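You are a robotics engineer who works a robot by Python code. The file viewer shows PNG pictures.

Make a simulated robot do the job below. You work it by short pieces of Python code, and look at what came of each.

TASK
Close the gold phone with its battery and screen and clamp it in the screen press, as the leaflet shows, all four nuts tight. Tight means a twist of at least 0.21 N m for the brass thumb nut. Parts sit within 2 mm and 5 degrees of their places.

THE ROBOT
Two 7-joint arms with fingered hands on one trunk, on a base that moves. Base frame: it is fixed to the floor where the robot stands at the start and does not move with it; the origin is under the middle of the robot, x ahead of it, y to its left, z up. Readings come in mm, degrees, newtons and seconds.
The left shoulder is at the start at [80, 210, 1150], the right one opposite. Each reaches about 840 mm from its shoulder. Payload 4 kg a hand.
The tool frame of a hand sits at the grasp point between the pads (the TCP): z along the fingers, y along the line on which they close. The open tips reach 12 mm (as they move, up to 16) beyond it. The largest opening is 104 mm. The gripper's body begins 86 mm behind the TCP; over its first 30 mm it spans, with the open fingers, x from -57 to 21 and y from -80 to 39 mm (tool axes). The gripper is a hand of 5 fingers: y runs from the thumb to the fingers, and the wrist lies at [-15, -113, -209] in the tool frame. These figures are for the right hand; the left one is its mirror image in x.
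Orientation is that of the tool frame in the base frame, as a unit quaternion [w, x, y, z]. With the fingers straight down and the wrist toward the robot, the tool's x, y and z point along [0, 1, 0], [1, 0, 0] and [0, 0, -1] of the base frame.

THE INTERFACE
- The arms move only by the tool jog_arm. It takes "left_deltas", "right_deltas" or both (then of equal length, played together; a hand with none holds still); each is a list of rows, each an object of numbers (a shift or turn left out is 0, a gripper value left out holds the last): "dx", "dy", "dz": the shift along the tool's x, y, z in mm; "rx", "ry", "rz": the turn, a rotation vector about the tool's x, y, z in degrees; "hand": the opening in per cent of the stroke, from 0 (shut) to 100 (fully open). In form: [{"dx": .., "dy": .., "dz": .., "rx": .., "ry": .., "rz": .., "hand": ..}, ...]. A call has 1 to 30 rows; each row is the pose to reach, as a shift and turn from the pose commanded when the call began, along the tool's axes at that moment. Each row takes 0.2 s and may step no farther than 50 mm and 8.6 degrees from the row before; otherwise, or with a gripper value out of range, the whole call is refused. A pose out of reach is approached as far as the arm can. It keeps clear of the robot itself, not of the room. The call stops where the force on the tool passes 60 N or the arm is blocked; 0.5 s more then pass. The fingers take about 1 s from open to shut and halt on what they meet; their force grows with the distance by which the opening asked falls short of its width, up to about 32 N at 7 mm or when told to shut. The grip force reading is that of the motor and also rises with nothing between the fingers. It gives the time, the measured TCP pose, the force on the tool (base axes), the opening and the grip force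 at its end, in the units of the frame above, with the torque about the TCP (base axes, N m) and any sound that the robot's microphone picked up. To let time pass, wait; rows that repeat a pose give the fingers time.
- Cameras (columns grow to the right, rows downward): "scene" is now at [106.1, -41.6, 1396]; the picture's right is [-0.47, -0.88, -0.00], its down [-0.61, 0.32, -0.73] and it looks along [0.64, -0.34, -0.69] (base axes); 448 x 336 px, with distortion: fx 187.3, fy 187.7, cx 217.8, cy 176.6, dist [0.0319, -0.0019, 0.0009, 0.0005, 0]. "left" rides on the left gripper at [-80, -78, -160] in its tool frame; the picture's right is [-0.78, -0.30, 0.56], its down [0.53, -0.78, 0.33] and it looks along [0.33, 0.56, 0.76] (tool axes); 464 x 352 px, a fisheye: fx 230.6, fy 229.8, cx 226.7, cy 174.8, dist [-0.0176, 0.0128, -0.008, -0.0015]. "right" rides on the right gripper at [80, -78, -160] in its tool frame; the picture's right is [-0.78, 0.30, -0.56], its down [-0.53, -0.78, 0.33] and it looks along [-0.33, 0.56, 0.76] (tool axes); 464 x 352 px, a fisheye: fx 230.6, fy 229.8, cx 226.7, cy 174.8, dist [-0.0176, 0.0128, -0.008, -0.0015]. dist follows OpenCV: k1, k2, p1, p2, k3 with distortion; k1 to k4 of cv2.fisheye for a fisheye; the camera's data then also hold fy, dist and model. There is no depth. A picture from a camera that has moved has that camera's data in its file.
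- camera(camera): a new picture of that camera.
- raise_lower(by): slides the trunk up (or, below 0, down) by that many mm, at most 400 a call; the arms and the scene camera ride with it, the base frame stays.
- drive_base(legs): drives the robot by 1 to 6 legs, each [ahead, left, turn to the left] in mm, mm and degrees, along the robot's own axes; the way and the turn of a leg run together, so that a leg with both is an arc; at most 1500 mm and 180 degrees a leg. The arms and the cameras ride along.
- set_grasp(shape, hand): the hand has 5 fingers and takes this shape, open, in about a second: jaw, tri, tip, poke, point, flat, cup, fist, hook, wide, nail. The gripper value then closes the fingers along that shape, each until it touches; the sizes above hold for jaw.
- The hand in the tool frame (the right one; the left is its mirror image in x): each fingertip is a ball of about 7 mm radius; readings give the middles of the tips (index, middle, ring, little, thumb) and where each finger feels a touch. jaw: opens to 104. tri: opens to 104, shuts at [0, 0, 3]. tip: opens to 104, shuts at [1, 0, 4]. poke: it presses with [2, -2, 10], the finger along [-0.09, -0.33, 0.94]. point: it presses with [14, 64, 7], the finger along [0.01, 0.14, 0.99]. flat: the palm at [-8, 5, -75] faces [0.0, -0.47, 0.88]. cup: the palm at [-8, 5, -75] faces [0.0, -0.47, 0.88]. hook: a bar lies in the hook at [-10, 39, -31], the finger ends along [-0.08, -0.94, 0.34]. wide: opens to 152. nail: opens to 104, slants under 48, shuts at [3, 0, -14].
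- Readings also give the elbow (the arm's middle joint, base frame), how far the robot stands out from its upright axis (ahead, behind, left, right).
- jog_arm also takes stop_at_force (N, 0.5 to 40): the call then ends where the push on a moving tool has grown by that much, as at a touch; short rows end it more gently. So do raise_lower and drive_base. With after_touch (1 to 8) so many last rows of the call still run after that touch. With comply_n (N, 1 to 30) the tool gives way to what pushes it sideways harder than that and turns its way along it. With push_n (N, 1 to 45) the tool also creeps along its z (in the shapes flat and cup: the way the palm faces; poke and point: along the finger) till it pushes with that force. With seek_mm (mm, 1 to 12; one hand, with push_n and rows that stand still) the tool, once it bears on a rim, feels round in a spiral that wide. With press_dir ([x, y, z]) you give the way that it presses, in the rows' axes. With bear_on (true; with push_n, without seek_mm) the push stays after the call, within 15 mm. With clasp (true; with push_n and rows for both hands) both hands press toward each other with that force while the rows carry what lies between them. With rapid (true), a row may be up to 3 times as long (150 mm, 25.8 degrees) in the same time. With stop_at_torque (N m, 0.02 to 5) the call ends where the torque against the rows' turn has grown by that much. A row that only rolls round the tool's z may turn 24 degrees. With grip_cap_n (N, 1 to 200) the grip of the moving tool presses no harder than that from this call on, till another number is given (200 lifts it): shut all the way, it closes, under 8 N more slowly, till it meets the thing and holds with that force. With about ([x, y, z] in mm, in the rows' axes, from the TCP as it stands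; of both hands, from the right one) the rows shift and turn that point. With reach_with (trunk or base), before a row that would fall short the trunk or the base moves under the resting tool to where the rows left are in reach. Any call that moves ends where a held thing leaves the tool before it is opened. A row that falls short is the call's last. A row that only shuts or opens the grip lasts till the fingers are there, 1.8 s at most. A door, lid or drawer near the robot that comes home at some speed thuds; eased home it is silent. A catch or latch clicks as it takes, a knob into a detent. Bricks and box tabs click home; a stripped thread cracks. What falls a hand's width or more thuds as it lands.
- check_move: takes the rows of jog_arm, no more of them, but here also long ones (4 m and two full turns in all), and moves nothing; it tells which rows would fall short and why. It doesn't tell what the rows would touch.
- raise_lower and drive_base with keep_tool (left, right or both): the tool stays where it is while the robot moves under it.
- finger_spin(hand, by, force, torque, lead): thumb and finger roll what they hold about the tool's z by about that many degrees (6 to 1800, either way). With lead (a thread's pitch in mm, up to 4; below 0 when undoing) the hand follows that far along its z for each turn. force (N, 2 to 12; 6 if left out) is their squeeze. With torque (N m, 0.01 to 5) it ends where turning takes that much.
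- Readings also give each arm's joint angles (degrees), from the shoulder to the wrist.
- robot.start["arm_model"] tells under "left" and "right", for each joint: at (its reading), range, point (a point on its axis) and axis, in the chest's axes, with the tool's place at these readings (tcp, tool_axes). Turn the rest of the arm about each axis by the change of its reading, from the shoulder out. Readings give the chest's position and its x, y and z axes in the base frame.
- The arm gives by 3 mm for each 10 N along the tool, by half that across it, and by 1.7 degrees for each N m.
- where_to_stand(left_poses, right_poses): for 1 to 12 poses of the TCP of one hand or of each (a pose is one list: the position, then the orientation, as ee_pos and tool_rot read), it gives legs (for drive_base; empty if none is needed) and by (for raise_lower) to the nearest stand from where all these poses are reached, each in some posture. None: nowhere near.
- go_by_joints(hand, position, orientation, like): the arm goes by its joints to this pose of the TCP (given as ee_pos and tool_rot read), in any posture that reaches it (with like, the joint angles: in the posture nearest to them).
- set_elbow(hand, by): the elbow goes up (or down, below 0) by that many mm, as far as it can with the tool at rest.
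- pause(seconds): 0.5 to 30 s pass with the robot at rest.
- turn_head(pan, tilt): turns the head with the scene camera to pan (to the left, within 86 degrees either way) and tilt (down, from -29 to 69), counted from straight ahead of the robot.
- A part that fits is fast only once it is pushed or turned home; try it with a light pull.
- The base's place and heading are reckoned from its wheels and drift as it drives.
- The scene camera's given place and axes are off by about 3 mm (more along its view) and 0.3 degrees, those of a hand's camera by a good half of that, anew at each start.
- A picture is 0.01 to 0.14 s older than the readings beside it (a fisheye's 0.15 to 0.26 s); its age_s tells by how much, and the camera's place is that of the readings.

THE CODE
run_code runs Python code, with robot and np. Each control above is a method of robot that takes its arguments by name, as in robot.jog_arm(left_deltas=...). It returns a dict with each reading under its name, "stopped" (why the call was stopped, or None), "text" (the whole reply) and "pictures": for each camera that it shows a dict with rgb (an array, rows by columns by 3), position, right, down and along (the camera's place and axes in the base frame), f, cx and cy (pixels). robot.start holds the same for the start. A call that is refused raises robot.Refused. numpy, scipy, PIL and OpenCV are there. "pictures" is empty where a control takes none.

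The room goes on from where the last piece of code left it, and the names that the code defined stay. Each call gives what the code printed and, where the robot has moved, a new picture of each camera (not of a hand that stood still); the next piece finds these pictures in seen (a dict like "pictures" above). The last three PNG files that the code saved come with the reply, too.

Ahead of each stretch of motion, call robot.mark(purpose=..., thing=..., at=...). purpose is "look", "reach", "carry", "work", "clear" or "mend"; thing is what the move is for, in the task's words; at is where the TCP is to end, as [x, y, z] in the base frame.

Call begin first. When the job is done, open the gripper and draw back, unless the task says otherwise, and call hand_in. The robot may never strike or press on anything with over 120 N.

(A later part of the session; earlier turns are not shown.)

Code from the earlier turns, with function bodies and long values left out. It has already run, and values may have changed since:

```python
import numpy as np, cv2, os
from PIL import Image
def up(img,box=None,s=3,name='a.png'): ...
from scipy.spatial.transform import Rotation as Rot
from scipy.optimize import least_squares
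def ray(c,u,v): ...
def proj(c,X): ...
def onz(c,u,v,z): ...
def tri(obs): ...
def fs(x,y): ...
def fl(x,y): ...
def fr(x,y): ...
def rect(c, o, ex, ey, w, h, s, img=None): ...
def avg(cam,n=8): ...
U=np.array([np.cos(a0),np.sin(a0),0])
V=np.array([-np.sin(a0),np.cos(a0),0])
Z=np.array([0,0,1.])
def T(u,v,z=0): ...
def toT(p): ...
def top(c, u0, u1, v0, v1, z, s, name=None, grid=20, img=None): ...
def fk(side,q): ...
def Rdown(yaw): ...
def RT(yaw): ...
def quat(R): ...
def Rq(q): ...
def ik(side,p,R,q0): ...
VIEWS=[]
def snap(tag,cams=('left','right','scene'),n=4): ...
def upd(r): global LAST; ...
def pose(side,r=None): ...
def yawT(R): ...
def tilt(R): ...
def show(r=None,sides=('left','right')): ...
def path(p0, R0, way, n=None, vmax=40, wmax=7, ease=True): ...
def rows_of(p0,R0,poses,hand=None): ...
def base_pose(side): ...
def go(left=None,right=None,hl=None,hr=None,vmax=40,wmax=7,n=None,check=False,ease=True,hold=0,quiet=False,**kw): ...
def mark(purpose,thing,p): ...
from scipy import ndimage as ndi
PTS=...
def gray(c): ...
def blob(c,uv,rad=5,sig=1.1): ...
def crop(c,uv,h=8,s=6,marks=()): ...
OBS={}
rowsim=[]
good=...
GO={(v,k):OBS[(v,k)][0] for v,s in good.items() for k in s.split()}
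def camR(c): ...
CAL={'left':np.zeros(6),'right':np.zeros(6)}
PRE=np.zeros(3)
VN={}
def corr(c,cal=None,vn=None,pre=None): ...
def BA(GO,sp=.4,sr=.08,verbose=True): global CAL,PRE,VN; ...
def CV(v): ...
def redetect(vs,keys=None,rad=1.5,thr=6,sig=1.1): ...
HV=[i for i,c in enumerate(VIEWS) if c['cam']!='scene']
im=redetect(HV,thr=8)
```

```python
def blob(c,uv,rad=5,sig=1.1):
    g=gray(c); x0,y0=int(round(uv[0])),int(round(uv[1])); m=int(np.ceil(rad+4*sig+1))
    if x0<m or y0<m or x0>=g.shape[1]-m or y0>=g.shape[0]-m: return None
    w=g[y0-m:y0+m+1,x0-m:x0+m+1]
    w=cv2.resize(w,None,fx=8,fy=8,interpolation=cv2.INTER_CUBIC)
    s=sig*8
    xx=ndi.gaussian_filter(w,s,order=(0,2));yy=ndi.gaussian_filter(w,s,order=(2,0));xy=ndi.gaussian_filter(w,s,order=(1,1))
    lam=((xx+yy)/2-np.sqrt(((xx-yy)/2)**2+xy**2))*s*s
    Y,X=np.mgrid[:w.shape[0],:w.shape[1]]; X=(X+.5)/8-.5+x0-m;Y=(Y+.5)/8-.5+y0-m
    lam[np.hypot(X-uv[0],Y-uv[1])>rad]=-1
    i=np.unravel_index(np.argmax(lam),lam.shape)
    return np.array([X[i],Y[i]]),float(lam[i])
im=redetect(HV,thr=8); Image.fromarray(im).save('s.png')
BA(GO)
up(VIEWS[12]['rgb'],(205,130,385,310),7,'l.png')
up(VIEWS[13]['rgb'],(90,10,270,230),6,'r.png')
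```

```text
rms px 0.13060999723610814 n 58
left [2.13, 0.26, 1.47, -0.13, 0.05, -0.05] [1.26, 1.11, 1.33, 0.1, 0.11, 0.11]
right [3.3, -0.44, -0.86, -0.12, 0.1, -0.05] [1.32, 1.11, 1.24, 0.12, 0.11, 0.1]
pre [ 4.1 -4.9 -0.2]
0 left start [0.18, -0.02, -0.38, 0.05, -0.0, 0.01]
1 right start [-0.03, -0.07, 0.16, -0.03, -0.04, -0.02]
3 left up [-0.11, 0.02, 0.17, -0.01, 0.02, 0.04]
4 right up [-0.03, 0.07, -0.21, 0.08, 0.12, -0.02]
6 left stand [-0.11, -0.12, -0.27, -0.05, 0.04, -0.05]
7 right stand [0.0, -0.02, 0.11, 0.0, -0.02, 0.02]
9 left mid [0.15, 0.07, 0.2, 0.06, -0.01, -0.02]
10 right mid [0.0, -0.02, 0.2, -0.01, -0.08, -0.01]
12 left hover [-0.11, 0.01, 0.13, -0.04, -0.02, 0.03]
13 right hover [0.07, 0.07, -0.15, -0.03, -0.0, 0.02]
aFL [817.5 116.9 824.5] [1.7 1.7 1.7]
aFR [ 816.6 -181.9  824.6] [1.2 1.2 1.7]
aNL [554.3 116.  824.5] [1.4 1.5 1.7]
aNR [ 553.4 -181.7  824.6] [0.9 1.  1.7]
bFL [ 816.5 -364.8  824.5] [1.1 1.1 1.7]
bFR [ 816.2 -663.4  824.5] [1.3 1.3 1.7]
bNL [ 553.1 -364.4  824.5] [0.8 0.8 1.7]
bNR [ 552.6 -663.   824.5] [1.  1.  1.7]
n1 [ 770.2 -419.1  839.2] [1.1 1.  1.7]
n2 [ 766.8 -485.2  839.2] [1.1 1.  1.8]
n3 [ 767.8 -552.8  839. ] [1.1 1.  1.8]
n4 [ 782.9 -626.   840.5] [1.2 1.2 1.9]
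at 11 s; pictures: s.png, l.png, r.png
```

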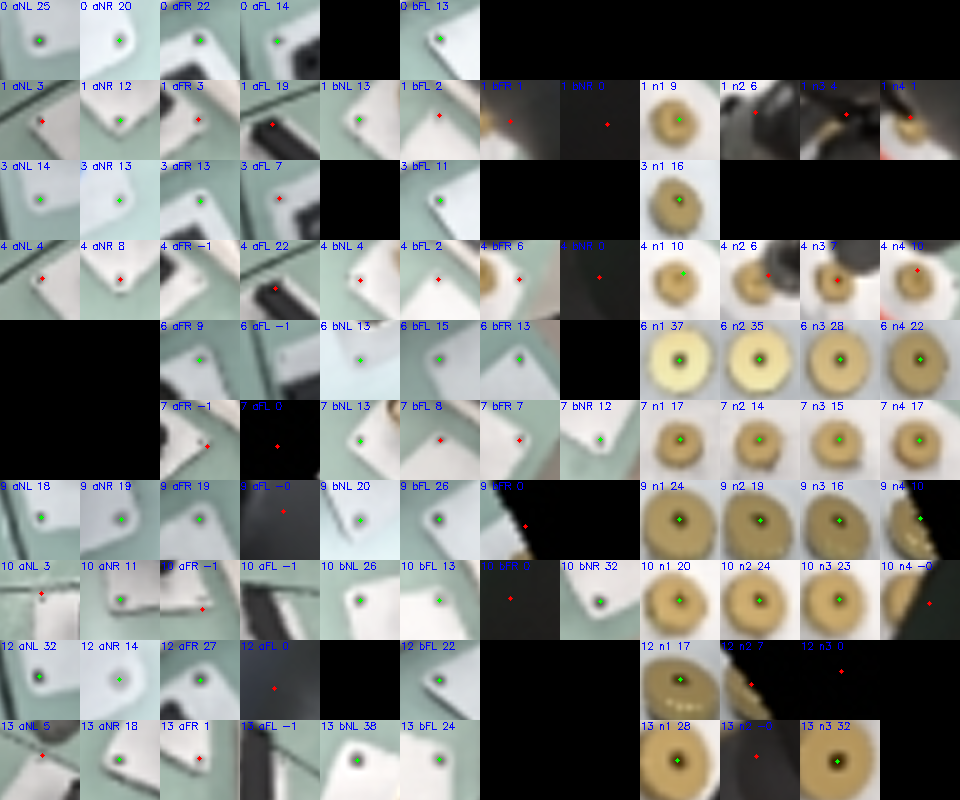

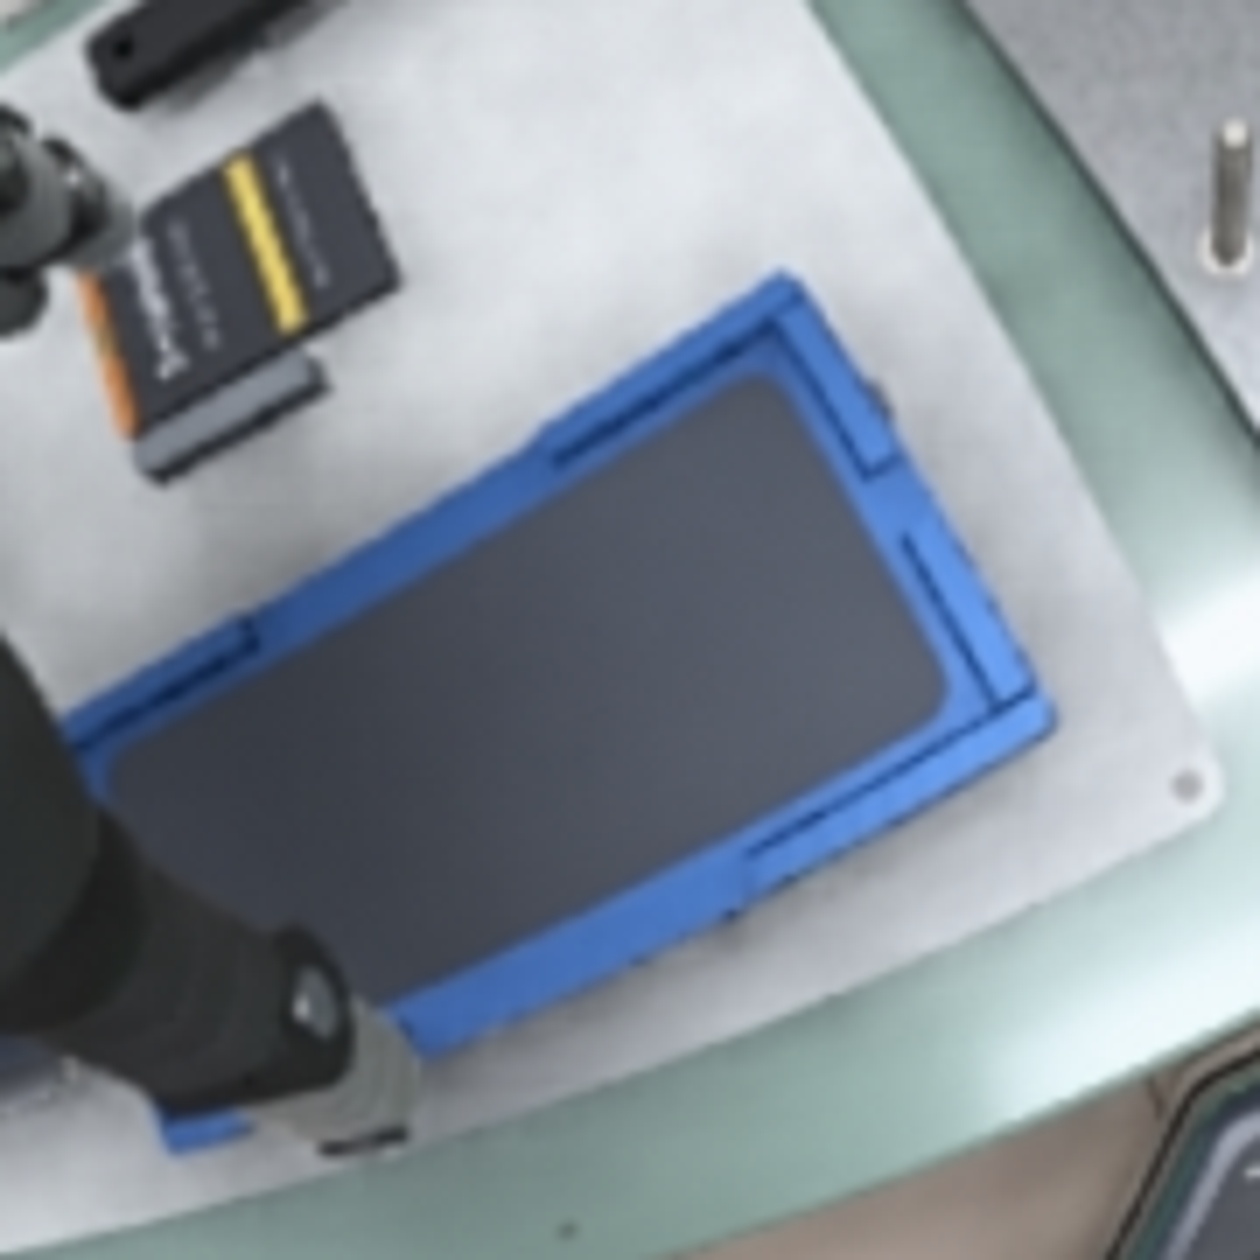

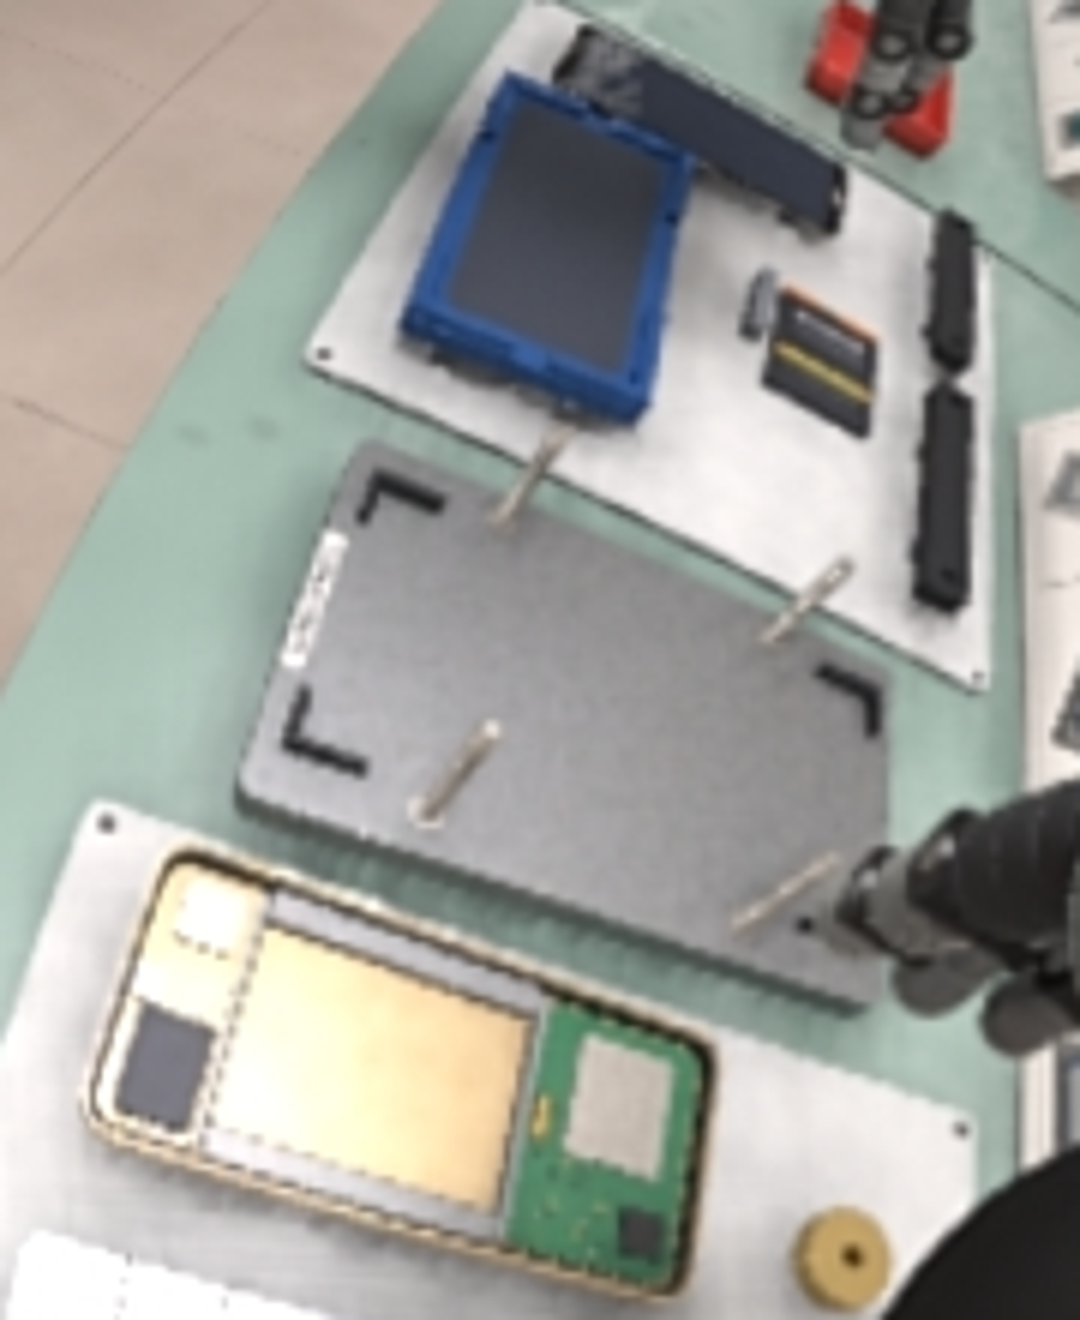

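```python
for k in [(4,'n1'),(4,'n4'),(9,'n4')]: GO.pop(k,None)
BA(GO,verbose=False); print({k:np.round(v,2).tolist() for k,v in CAL.items()},toT(PTS['aNR']),toT(PTS['n1']))
def sweep(vs,u0,u1,v0,v1,zs,s=2):
    out=[]
    for z in zs:
        ims=[]
        for v in vs:
            im=top(CV(v),u0,u1,v0,v1,z,s,grid=0).astype(np.float32)
            im=ndi.gaussian_filter(im,(1.5,1.5,0))-ndi.gaussian_filter(im,(8,8,0)); im-=im.mean((0,1)); ims.append(im.ravel()/np.linalg.norm(im))
        M=np.array(ims);C=M@M.T; out.append((C.sum()-len(vs))/(len(vs)*(len(vs)-1)))
    i=int(np.argmax(out)); return zs[i],round(float(out[i]),2)
zs=np.arange(822,862,.5)
print('battery',sweep([0,9,12,13,10],715,745,-85,-45,zs))
print('mould pad corner',sweep([0,9,12,13],620,650,-153,-120,zs),sweep([0,9,12,13],578,600,-155,-120,zs))
print('phone board',sweep([6,7,9,10,13],680,715,-435,-378,zs))
print('phone speaker',sweep([6,7,9,10,13],576,598,-436,-400,zs))
print('plate',sweep([6,7,10,13],555,625,-555,-460,zs))
print('pad',sweep([6,7,10,13],720,750,-600,-555,zs),sweep([7,10,13],575,610,-650,-555,zs))
print('label',sweep([7,10,12,13],574,590,-315,-255,zs))
print('L',sweep([6,9,10,12,13],580,612,-255,-230,zs))
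print('bar',sweep([0,9,12,13],780,810,-180,-150,zs))
print('screen',sweep([0,3,1,13,10],705,735,20,105,zs))
ims=[top(CV(v),560,680,-185,20,845,3.5,grid=20) for v in (0,9,12,13)]
Image.fromarray(np.vstack([np.hstack(ims[:2]),np.hstack(ims[2:])])).save('s.png')
ims=[top(CV(v),570,790,-360,-205,832,4,grid=20) for v in (6,9,12,13)]
Image.fromarray(np.vstack([np.hstack(ims[:2]),np.hstack(ims[2:])])).save('l.png')
```

```text
{'left': [2.54, 0.1, 1.29, -0.12, 0.03, -0.06], 'right': [2.98, -0.02, -1.14, -0.07, 0.17, -0.06]} [ 553.4 -182.2  824.9] [ 770.1 -419.4  839.3]
battery (np.float64(829.0), 0.81)
mould pad corner (np.float64(841.5), 0.89) (np.float64(841.5), 0.89)
phone board (np.float64(838.0), 0.93)
phone speaker (np.float64(836.5), 0.72)
plate (np.float64(842.0), 0.82)
pad (np.float64(834.0), 0.79) (np.float64(827.5), 0.6)
label (np.float64(834.0), 0.84)
L (np.float64(836.0), 0.91)
bar (np.float64(842.0), 0.69)
screen (np.float64(834.5), 0.8)
at 11 s; pictures: s.png, l.png
```

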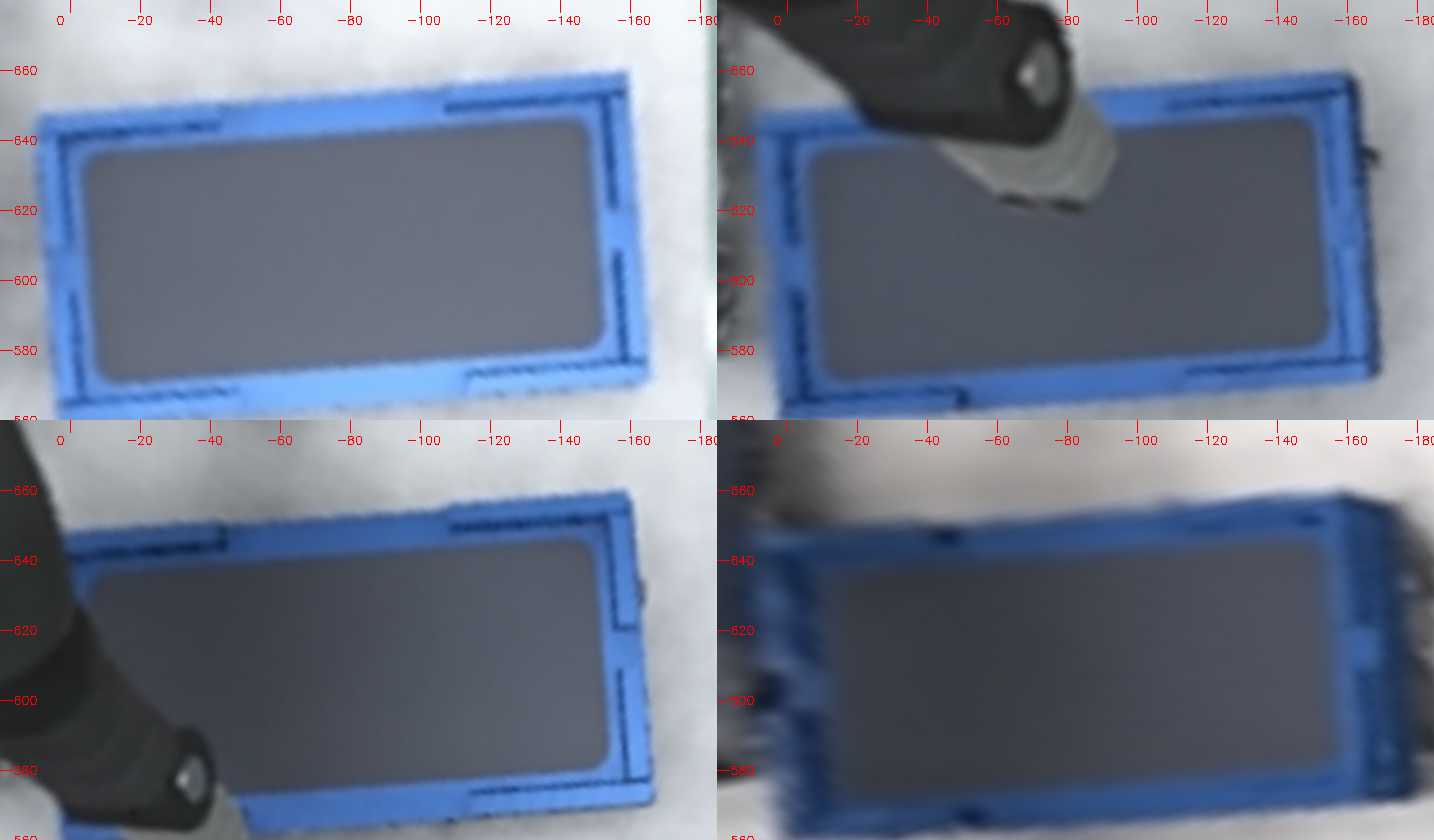

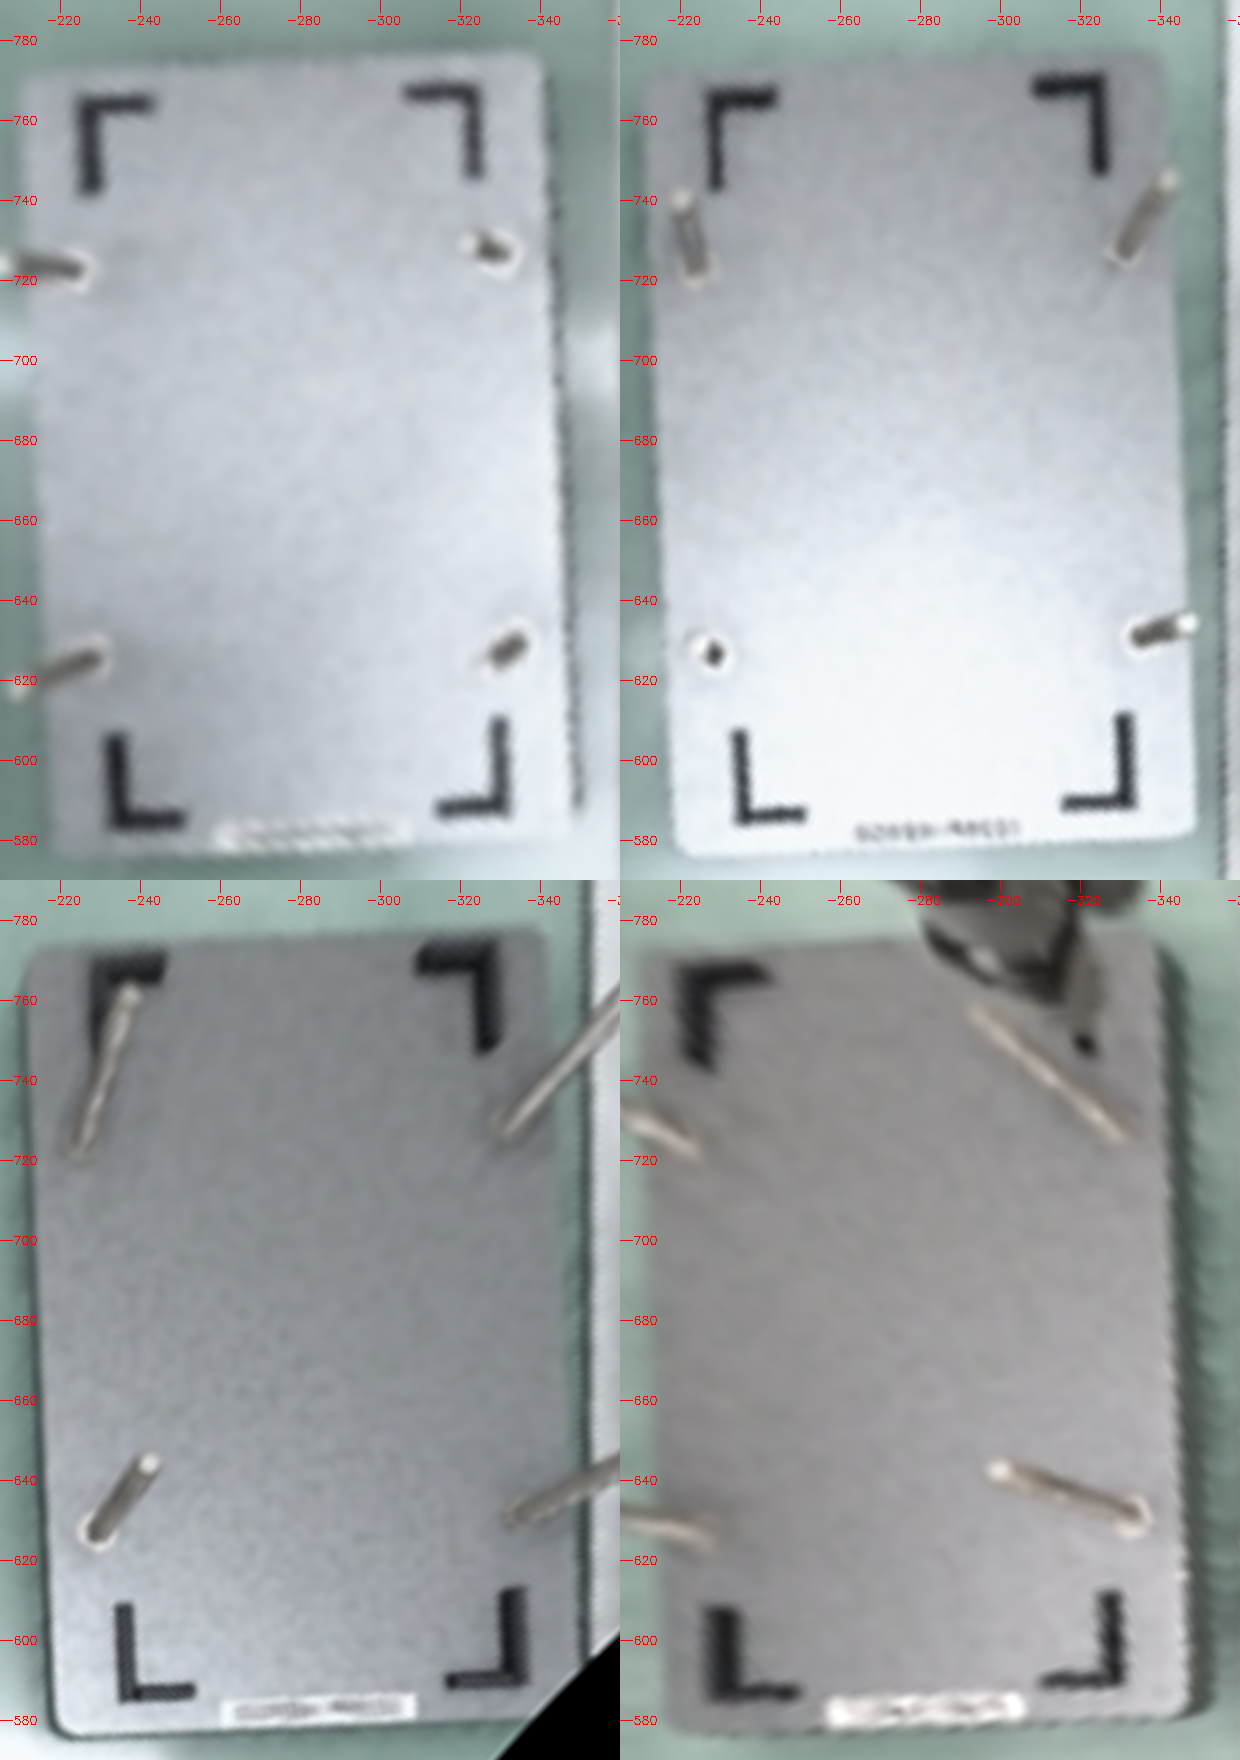

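```python
def frame(u,v,z,yaw,tu=0,tv=0):
    # object frame: axis0 along u (turned by yaw), axis1 along v, axis2 up
    R=np.array([U,V,Z]).T@Rot.from_euler('z',yaw,degrees=True).as_matrix()@Rot.from_euler('xy',[tu,tv],degrees=True).as_matrix()
    return T(u,v,z),R
def seg_rect(o,R,a,b,z=0,ca=0,cb=0,r=3,sides='NFLR'):
    S={'N':((-a,-b+r),(-a,b-r)),'F':((a,-b+r),(a,b-r)),'L':((-a+r,b),(a-r,b)),'R':((-a+r,-b),(a-r,-b))}
    return [(o+R@np.array([S[s][0][0]+ca,S[s][0][1]+cb,z]),o+R@np.array([S[s][1][0]+ca,S[s][1][1]+cb,z])) for s in sides]
def seg_box(c,o,R,a,b,h,r=3,sides='NFLR'):
    # silhouette of a box whose top is at o
    e=R.T@(c['position']-o); out=[]
    for s in sides:
        vis={'N':e[0]<-a,'F':e[0]>a,'L':e[1]>b,'R':e[1]<-b}[s]
        out+=seg_rect(o,R,a,b,-h if vis else 0,r=r,sides=s)
    return out
def handmask(c):
    m=np.zeros(c['rgb'].shape[:2],np.uint8)
    poly=np.array([(222,163),(228,148),(270,132),(300,132),(345,165),(400,210),(464,210),(464,352),(335,352),(325,310),(295,262),(262,268),(225,292),(186,298),(183,280),(200,258),(240,208),(262,188),(240,186)],float)
    if c['cam']=='left': poly[:,0]=453.4-poly[:,0]
    cv2.fillPoly(m,[poly.astype(np.int32)],1)
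    if 'extra' in c:
        for p in c['extra']: cv2.fillPoly(m,[np.array(p,np.int32)],1)
    Y,X=np.mgrid[:m.shape[0],:m.shape[1]]; m[np.hypot(X-c['cx'],Y-c['cy'])>236]=1
    return m
def measure(c,segs,ts,rng,chan=None,thr=4):
    img=c['rgb'].astype(np.float32)
    if chan is not None: img=(img@np.array(chan,np.float32))[...,None]
    mk=handmask(c); out=[]
    off=np.arange(-rng-1,rng+1.01,.125)
    for si,(sg,t) in enumerate(zip(segs,ts)):
        P0,P1=sg[0],sg[1]; pol=sg[2] if len(sg)>2 else 0
        X=P0+t[:,None]*(P1-P0); uv=proj(c,X); d=proj(c,X+(P1-P0)*1e-3)-uv; d/=np.linalg.norm(d,axis=1)[:,None]; n=np.stack([-d[:,1],d[:,0]],1)
        prof=0
        for k in (-1,0,1):
            g=(uv+d*k*.8)[:,None,:]+off[None,:,None]*n[:,None,:]
            prof=prof+cv2.remap(img,g[...,0].astype(np.float32),g[...,1].astype(np.float32),cv2.INTER_CUBIC).reshape(len(t),len(off),-1)/3
        gr=ndi.gaussian_filter1d(prof,4,axis=1,order=1)*8
        gm=np.linalg.norm(gr,axis=2)/np.sqrt(gr.shape[2])
        for j in range(len(t)):
            x,y=uv[j]
            if not(3<x<img.shape[1]-4 and 3<y<img.shape[0]-4) or mk[int(y),int(x)]: continue
            g=gm[j].copy(); i=8+int(np.argmax(g[8:-8]))
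            if i<=8 or i>=len(off)-9 or g[i]<thr: continue
            dd=(g[i-1]-g[i+1])/(2*(g[i-1]-2*g[i]+g[i+1])-1e-9)
            out.append((si,t[j],*(uv[j]+n[j]*(off[i]+dd*.125)),*n[j]))
    return np.array(out).reshape(-1,6)
def efit(model,x0,free,cams,rngs=(3,2,1.5),chan=None,step=2.5,thr=4,prior=None,verbose=True):
    x=dict(x0)
    for rng in rngs:
        ms=[]
        for c in cams:
            segs=model(x,c)
            ts=[(lambda n:(np.arange(n)+.5)/n)(max(2,int(np.linalg.norm(proj(c,s[0])-proj(c,s[1]))/step))) for s in segs]
            ms.append(measure(c,segs,ts,rng,chan,thr))
        def f(p,parts=False):
            y=dict(x); y.update(zip(free,p)); res=[]
            for c,m in zip(cams,ms):
                if not len(m): res.append(np.zeros(0)); continue
                sg=np.array([s[:2] for s in model(y,c)]); i=m[:,0].astype(int)
                X=sg[i,0]+m[:,1:2]*(sg[i,1]-sg[i,0]); res.append(((proj(c,X)-m[:,2:4])*m[:,4:6]).sum(1))
            if parts: return res
            if prior: res.append(np.array([(y[k]-v[0])/v[1] for k,v in prior.items()]))
            return np.concatenate(res)
        s=least_squares(f,[x[k] for k in free],loss='cauchy',f_scale=.4); x.update(zip(free,map(float,s.x)))
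    if verbose:
        print({k:round(v,2) for k,v in x.items()})
        print('   per view n, med|r|:',[(len(r),round(float(np.median(abs(r))),2)) if len(r) else 0 for r in f(s.x,True)])
    return x
def overlay(c,segs,s=6,pad=10,box=None,maxw=760,col=(255,0,0)):
    pts=np.concatenate([proj(c,np.linspace(a[0],a[1],12)) for a in segs])
    if box is None:
        x0,y0=np.maximum(pts.min(0)-pad,0).astype(int); x1,y1=np.minimum(pts.max(0)+pad,[463,351]).astype(int)
    else: x0,y0,x1,y1=box
    s=min(s,maxw/max(x1-x0,y1-y0)); 
    M=np.array([[1/s,0,x0],[0,1/s,y0]])
    im=cv2.warpAffine(c['rgb'],M,(int((x1-x0)*s),int((y1-y0)*s)),flags=cv2.INTER_CUBIC|cv2.WARP_INVERSE_MAP)
    for a in segs:
        q=(proj(c,np.linspace(a[0],a[1],12))-[x0,y0])*s
        cv2.polylines(im,[(q*16).astype(np.int32)],False,a[3] if len(a)>3 else col,1,cv2.LINE_AA,4)
    return im
def mont(ims,name,cols=2):
    H=max(i.shape[0] for i in ims);W=max(i.shape[1] for i in ims)
    rows=int(np.ceil(len(ims)/cols)); out=np.zeros((rows*H,cols*W,3),np.uint8)
    for k,i in enumerate(ims): out[k//cols*H:k//cols*H+i.shape[0],k%cols*W:k%cols*W+i.shape[1]]=i
    Image.fromarray(out).save(name)
def m_pad(x,c):
    o,R=frame(x['u'],x['v'],x['z'],x['yaw'],x.get('tu',0),x.get('tv',0)); return seg_rect(o,R,x['a'],x['b'],r=x.get('r',7))
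cams=[CV(v) for v in (0,3,9,12,13,10)]
MP=efit(m_pad,dict(u=609,v=-79,z=841.5,yaw=94.2,a=73,b=33),['u','v','z','yaw','a','b'],cams,chan=[-1,0,1])
def m_box(x,c):
    o,R=frame(x['u'],x['v'],x['z'],x['yaw'],x.get('tu',0),x.get('tv',0)); return seg_box(c,o,R,x['a'],x['b'],x['h'],r=x.get('r',4),sides=x.get('sides','NFLR') if isinstance(x.get('sides'),str) else 'NFLR')
def m_mould(x,c):
    o,R=frame(x['u'],x['v'],x['z'],x['yaw'],x.get('tu',0),x.get('tv',0)); e=R.T@(c['position']-o); a,b=x['a'],x['b']; out=[]
    P=lambda p,q,z:o+R@np.array([p,q,z])
    for sg in(-1,1):
        vis=e[1]*sg>b
        out.append((P(-26,sg*b,-x['h'] if vis else 0),P(26,sg*b,-x['h'] if vis else 0)))
        for s2 in(-1,1): out.append((P(s2*40,sg*b,-x['h'] if vis else x['w']),P(s2*(a-5),sg*b,-x['h'] if vis else x['w'])))
        vis=e[0]*sg>a
        for s2 in(-1,1): out.append((P(sg*a,s2*12,-x['h'] if vis else x['w']),P(sg*a,s2*(b-5),-x['h'] if vis else x['w'])))
    return out
MO=efit(m_mould,dict(MP,a=84,b=43.5,h=7,w=5,z=MP['z']-.3),['u','v','a','b','h','w','yaw'],cams,chan=[-1,0,1])
mont([overlay(c,m_pad(MP,c)+m_mould(MO,c),8) for c in cams[2:]],'s.png')
```

```text
{'u': 609.17, 'v': -78.47, 'z': 841.57, 'yaw': 94.22, 'a': 73.59, 'b': 33.69}
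   per view n, med|r|: [(83, 0.12), (68, 0.1), (64, 0.08), (83, 0.11), (44, 0.08), (41, 0.19)]
{'u': 609.26, 'v': -78.33, 'z': 841.27, 'yaw': 94.3, 'a': 85.5, 'b': 44.67, 'h': 6.76, 'w': 3.1}
   per view n, med|r|: [(82, 0.17), (67, 0.1), (63, 0.11), (79, 0.13), (42, 0.23), (38, 0.29)]
at 11 s; pictures: s.png
```

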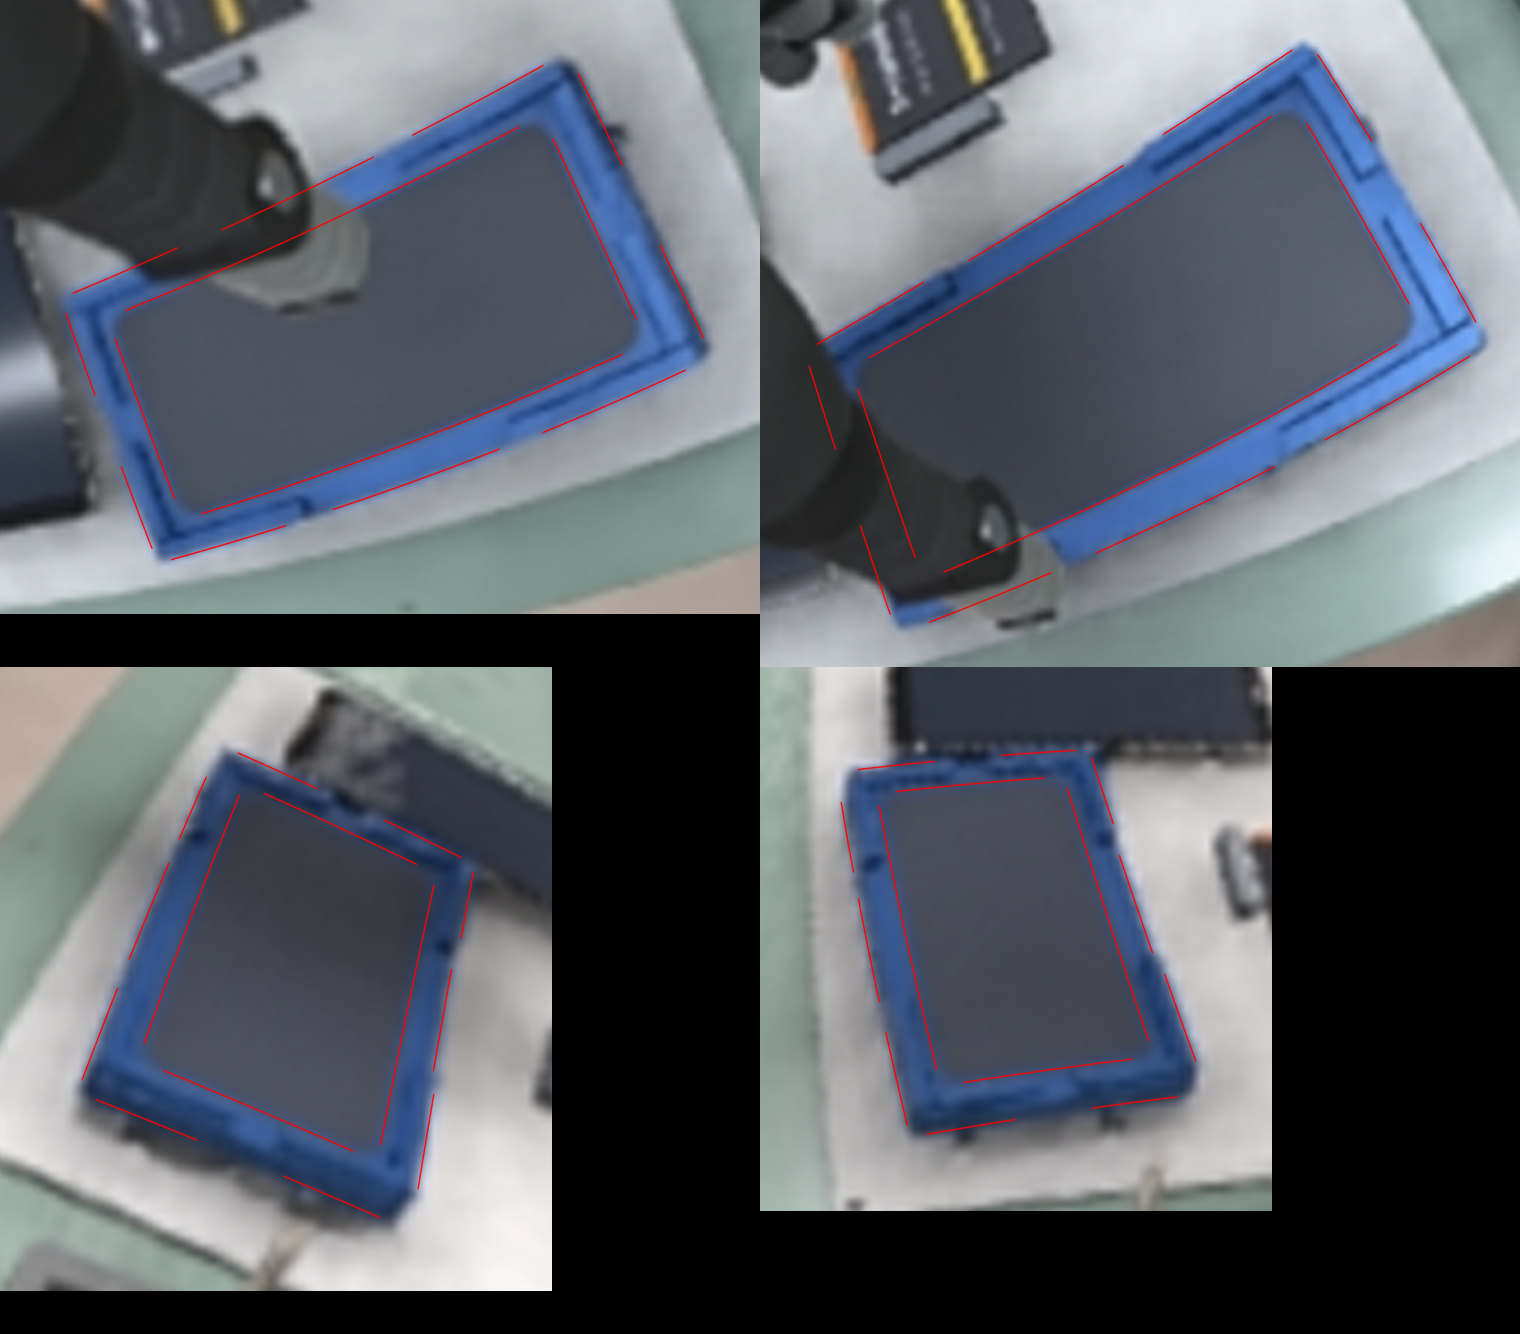

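```python
cams=[CV(v) for v in (0,6,7,9,10,12,13)]
def m_base(x,c):
    o,R=frame(x['u'],x['v'],x['z'],x['yaw']); e=R.T@(c['position']-o); out=[]
    P=lambda p,q,z:o+R@np.array([p,q,z])
    out+=seg_rect(o,R,x['a'],x['b'],r=8)
    return out
BS=efit(m_base,dict(u=676,v=-280,z=834,yaw=2.2,a=97.5,b=65),['u','v','z','yaw','a','b'],cams,chan=[-1,1.5,-.5],thr=2)
def m_L(x,c):
    o,R=frame(x['u'],x['v'],x['z'],x['yaw']); e=R.T@(c['position']-o); out=[]
    P=lambda p,q,z:o+R@np.array([p,q,z]); a,b,t,h=x['a'],x['b'],x['t'],x['h']
    for su in(-1,1):
        for sv in(-1,1):
            zi=0 if e[1]*sv<b else h; zo=0 if e[1]*sv>b+t else h
            out.append((P(su*(a-18),sv*b,zi),P(su*(a-5),sv*b,zi))); out.append((P(su*(a-18),sv*(b+t),zo),P(su*(a-2),sv*(b+t),zo)))
            zi=0 if e[0]*su<a else h; zo=0 if e[0]*su>a+t else h
            out.append((P(su*a,sv*(b-12),zi),P(su*a,sv*(b-5),zi))); out.append((P(su*(a+t),sv*(b-12),zo),P(su*(a+t),sv*(b-2),zo)))
    return out
LG=efit(m_L,dict(u=676.5,v=-280.3,z=834,yaw=2.2,a=87,b=46,t=3,h=4),['u','v','z','yaw','a','b','t','h'],cams,rngs=(1.5,1.2,1),chan=[.3,.6,.1],step=2)
mont([overlay(c,m_base(BS,c)+m_L(LG,c),8) for c in (cams[3],cams[4],cams[5],cams[6])],'s.png')
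# stud tops, picked in the rectified pictures above
def rp(v,x,y,u1=790,v1=-205,z=832,s=4): return (CV(v),*proj(CV(v),T(u1-(y+.5)/s,v1-(x+.5)/s,z)))
print('NL',[ (toT(a),b) for a,b in [tri([rp(6,16,692),rp(12,148,1464-880)])]])
print('FL',[ (toT(a),b) for a,b in [tri([rp(9,682-620,199),rp(12,131,993-880)])]])
print('NR',[ (toT(a),b) for a,b in [tri([rp(9,1186-620,624),rp(13,999-620,1469-880)])]])
print('FR',[ (toT(a),b) for a,b in [tri([rp(6,468,244),rp(9,1169-620,180),rp(13,980-620,1016-880)])]])
```

```text
{'u': 676.78, 'v': -279.66, 'z': 832.52, 'yaw': 2.25, 'a': 98.66, 'b': 65.85}
   per view n, med|r|: [(79, 0.23), (93, 0.28), (72, 0.27), (142, 0.24), (92, 0.25), (148, 0.21), (106, 0.27)]
{'u': 676.48, 'v': -279.77, 'z': 833.63, 'yaw': 2.39, 'a': 87.05, 'b': 45.97, 't': 3.42, 'h': 5.08}
   per view n, med|r|: [(30, 0.07), (36, 0.12), (32, 0.19), (50, 0.14), (35, 0.12), (55, 0.08), (33, 0.25)]
NL [(array([ 625.4, -228.6,  879.8]), [0.3, 0.3])]
FL [(array([ 722.6, -225. ,  879.5]), [0.1, 0.1])]
NR [(array([ 630.5, -334.5,  879.6]), [0.3, 0.3])]
FR [(array([ 726.5, -330.8,  879.9]), [0.2, 0.2, 0.1])]
at 11 s; pictures: s.png
```

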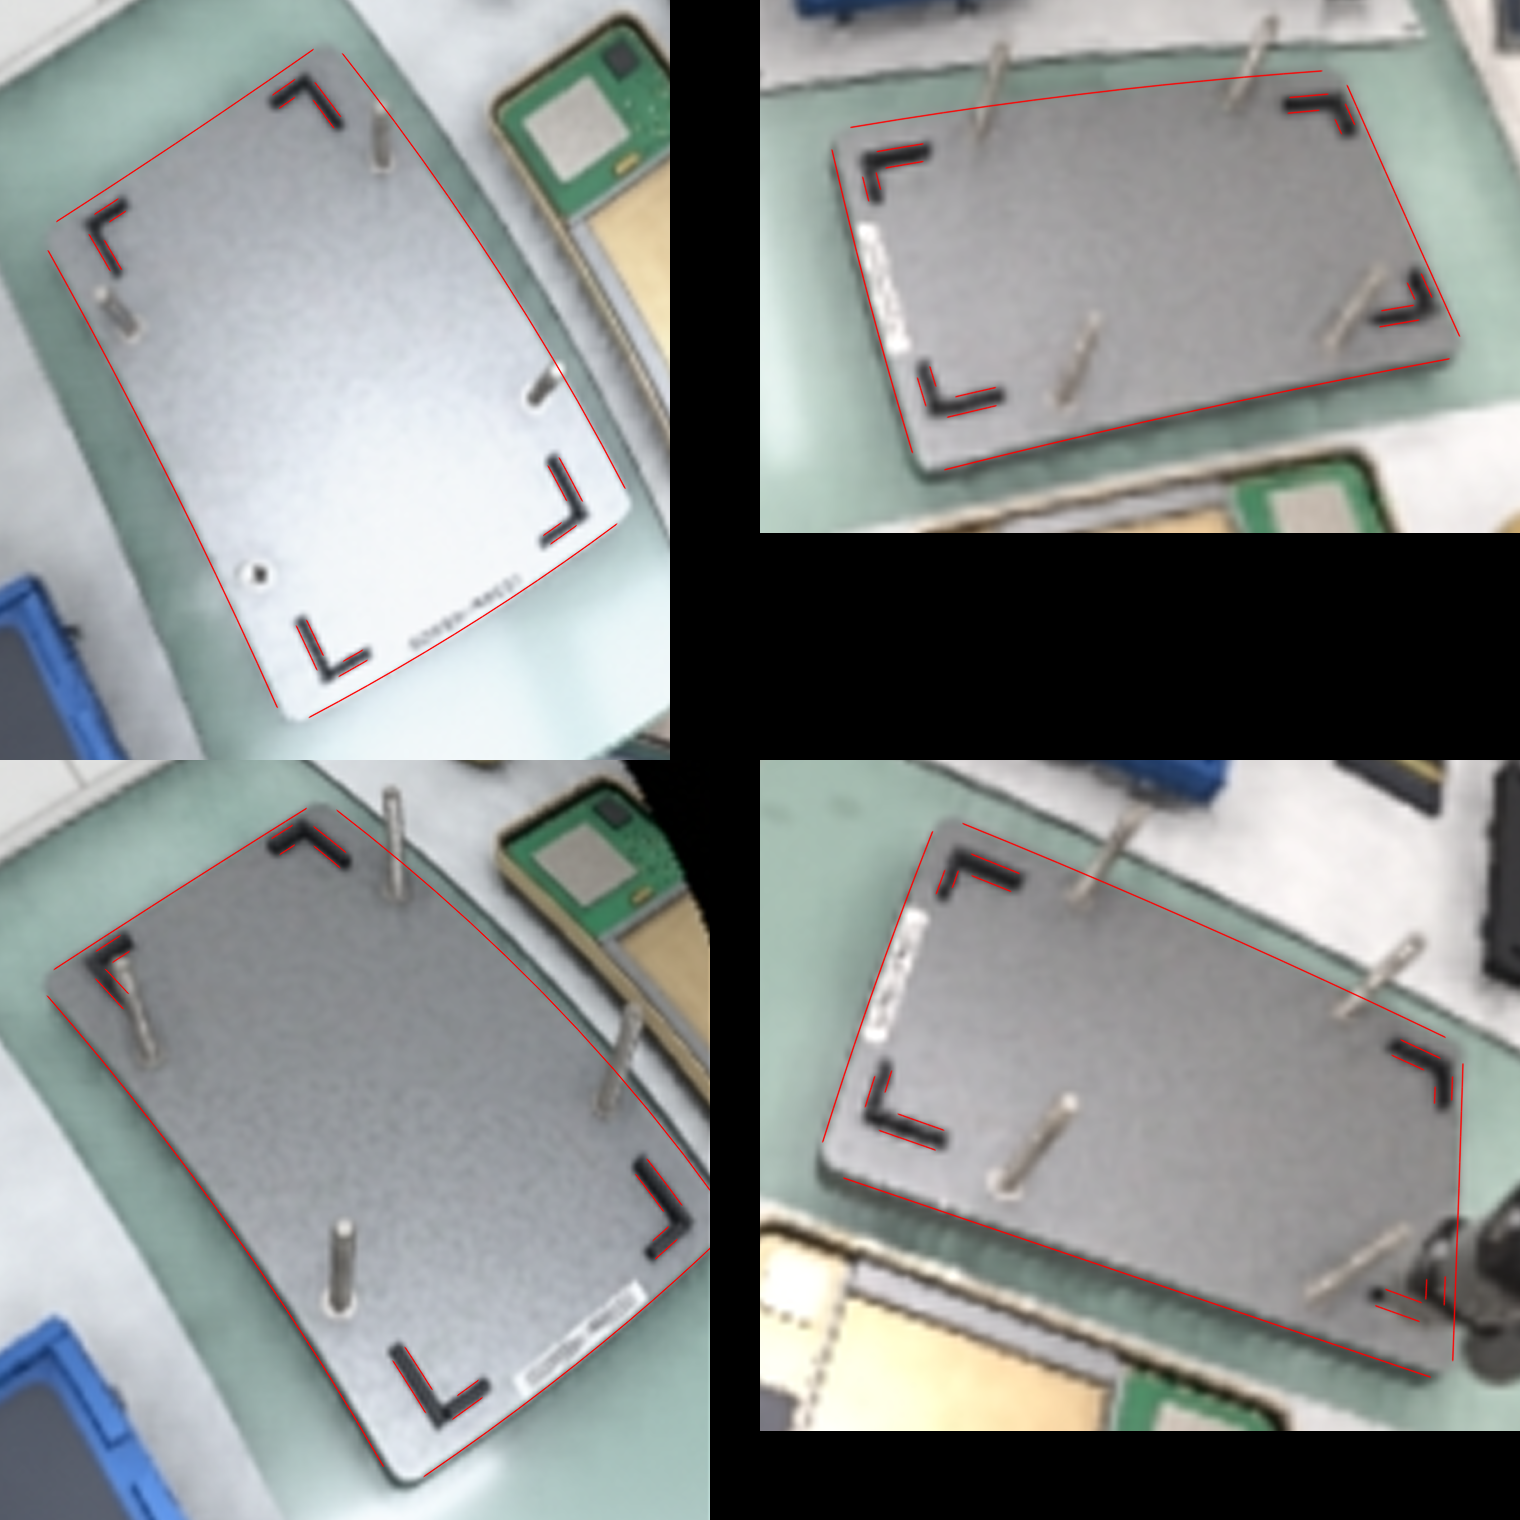

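```python
def C(*vs): return [CV(v) for v in vs]
allf=['u','v','z','yaw','a','b','h']
print('battery');BT=efit(m_box,dict(u=729,v=-53,z=829,yaw=90,a=35,b=25,h=4),allf,C(0,3,9,12,13,10),rngs=(2,1.5,1))
print('screen');SC=efit(m_box,dict(u=645,v=64,z=835,yaw=0,a=74,b=35,h=3,r=9),allf,C(0,3,1,9,13,10),rngs=(3,2,1.2))
print('pad');PD=efit(m_box,dict(u=664,v=-607,z=834,yaw=0,a=78,b=38,h=3,r=6),allf,C(6,7,10,13),rngs=(3,2,1.2),chan=[1,-1,0])
print('plate');PL=efit(m_box,dict(u=648,v=-508,z=842,yaw=0,a=83,b=41,h=6,r=6),allf,C(6,7,9,10,13),rngs=(3,2,1.2))
print('phone');PH=efit(m_box,dict(u=646,v=-406,z=843,yaw=0,a=77,b=37,h=8,r=10),allf,C(6,7,9,10,12,13),rngs=(2,1.5,1.2),chan=[1,0,-1])
print('bar1');B1=efit(m_box,dict(u=792,v=-109,z=842,yaw=90,a=64,b=9,h=10),allf,C(0,3,9,12,13,10),rngs=(3,2,1.2))
print('bar2');B2=efit(m_box,dict(u=792,v=45,z=842,yaw=90,a=64,b=9,h=10),allf,C(0,3,1,13,10),rngs=(3,2,1.2))
mont([overlay(c,m_box(BT,c),12,pad=12,maxw=640) for c in C(0,9,12,13)],'s.png')
mont([overlay(c,m_box(PH,c)+m_box(PL,c)+m_box(PD,c),8,pad=6) for c in C(6,7,10,13)],'r.png')
mont([overlay(c,m_box(SC,c)+m_box(B1,c)+m_box(B2,c),8,pad=6) for c in C(0,10,12,13)],'l.png')
```

```text
battery
{'u': 732.49, 'v': -55.03, 'z': 827.27, 'yaw': 89.73, 'a': 34.85, 'b': 25.15, 'h': 2.77}
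   per view n, med|r|: [(37, 0.17), (31, 0.08), (17, 0.11), (36, 0.07), (22, 0.1), (20, 0.15)]
screen
{'u': 648.2, 'v': 62.35, 'z': 834.21, 'yaw': -0.1, 'a': 71.95, 'b': 35.24, 'h': -0.7, 'r': 9}
   per view n, med|r|: [(60, 0.1), (51, 0.15), (33, 0.08), (49, 0.14), (34, 0.21), (32, 0.13)]
pad
{'u': 663.61, 'v': -604.78, 'z': 838.75, 'yaw': -0.32, 'a': 77.94, 'b': 37.8, 'h': 3.63, 'r': 6}
   per view n, med|r|: [(49, 0.05), (59, 0.09), (60, 0.07), (72, 0.07)]
plate
{'u': 646.82, 'v': -509.17, 'z': 841.53, 'yaw': -0.1, 'a': 82.22, 'b': 41.16, 'h': 1.05, 'r': 6}
   per view n, med|r|: [(76, 0.06), (61, 0.13), (28, 0.07), (84, 0.12), (104, 0.13)]
phone
{'u': 645.57, 'v': -406.45, 'z': 842.42, 'yaw': -0.58, 'a': 77.64, 'b': 37.77, 'h': 8.53, 'r': 10}
   per view n, med|r|: [(41, 0.2), (49, 0.4), (74, 0.13), (71, 0.26), (28, 0.14), (99, 0.11)]
bar1
{'u': 787.71, 'v': -108.58, 'z': 843.21, 'yaw': 89.85, 'a': 62.58, 'b': 9.84, 'h': 9.3}
   per view n, med|r|: [(48, 0.06), (42, 0.07), (49, 0.08), (58, 0.07), (28, 0.1), (27, 0.14)]
bar2
{'u': 788.77, 'v': 42.3, 'z': 841.27, 'yaw': 89.96, 'a': 62.83, 'b': 10.02, 'h': 8.55}
   per view n, med|r|: [(46, 0.1), (41, 0.07), (27, 0.16), (20, 0.18), (20, 0.26)]
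at 11 s; pictures: s.png, r.png, l.png
```

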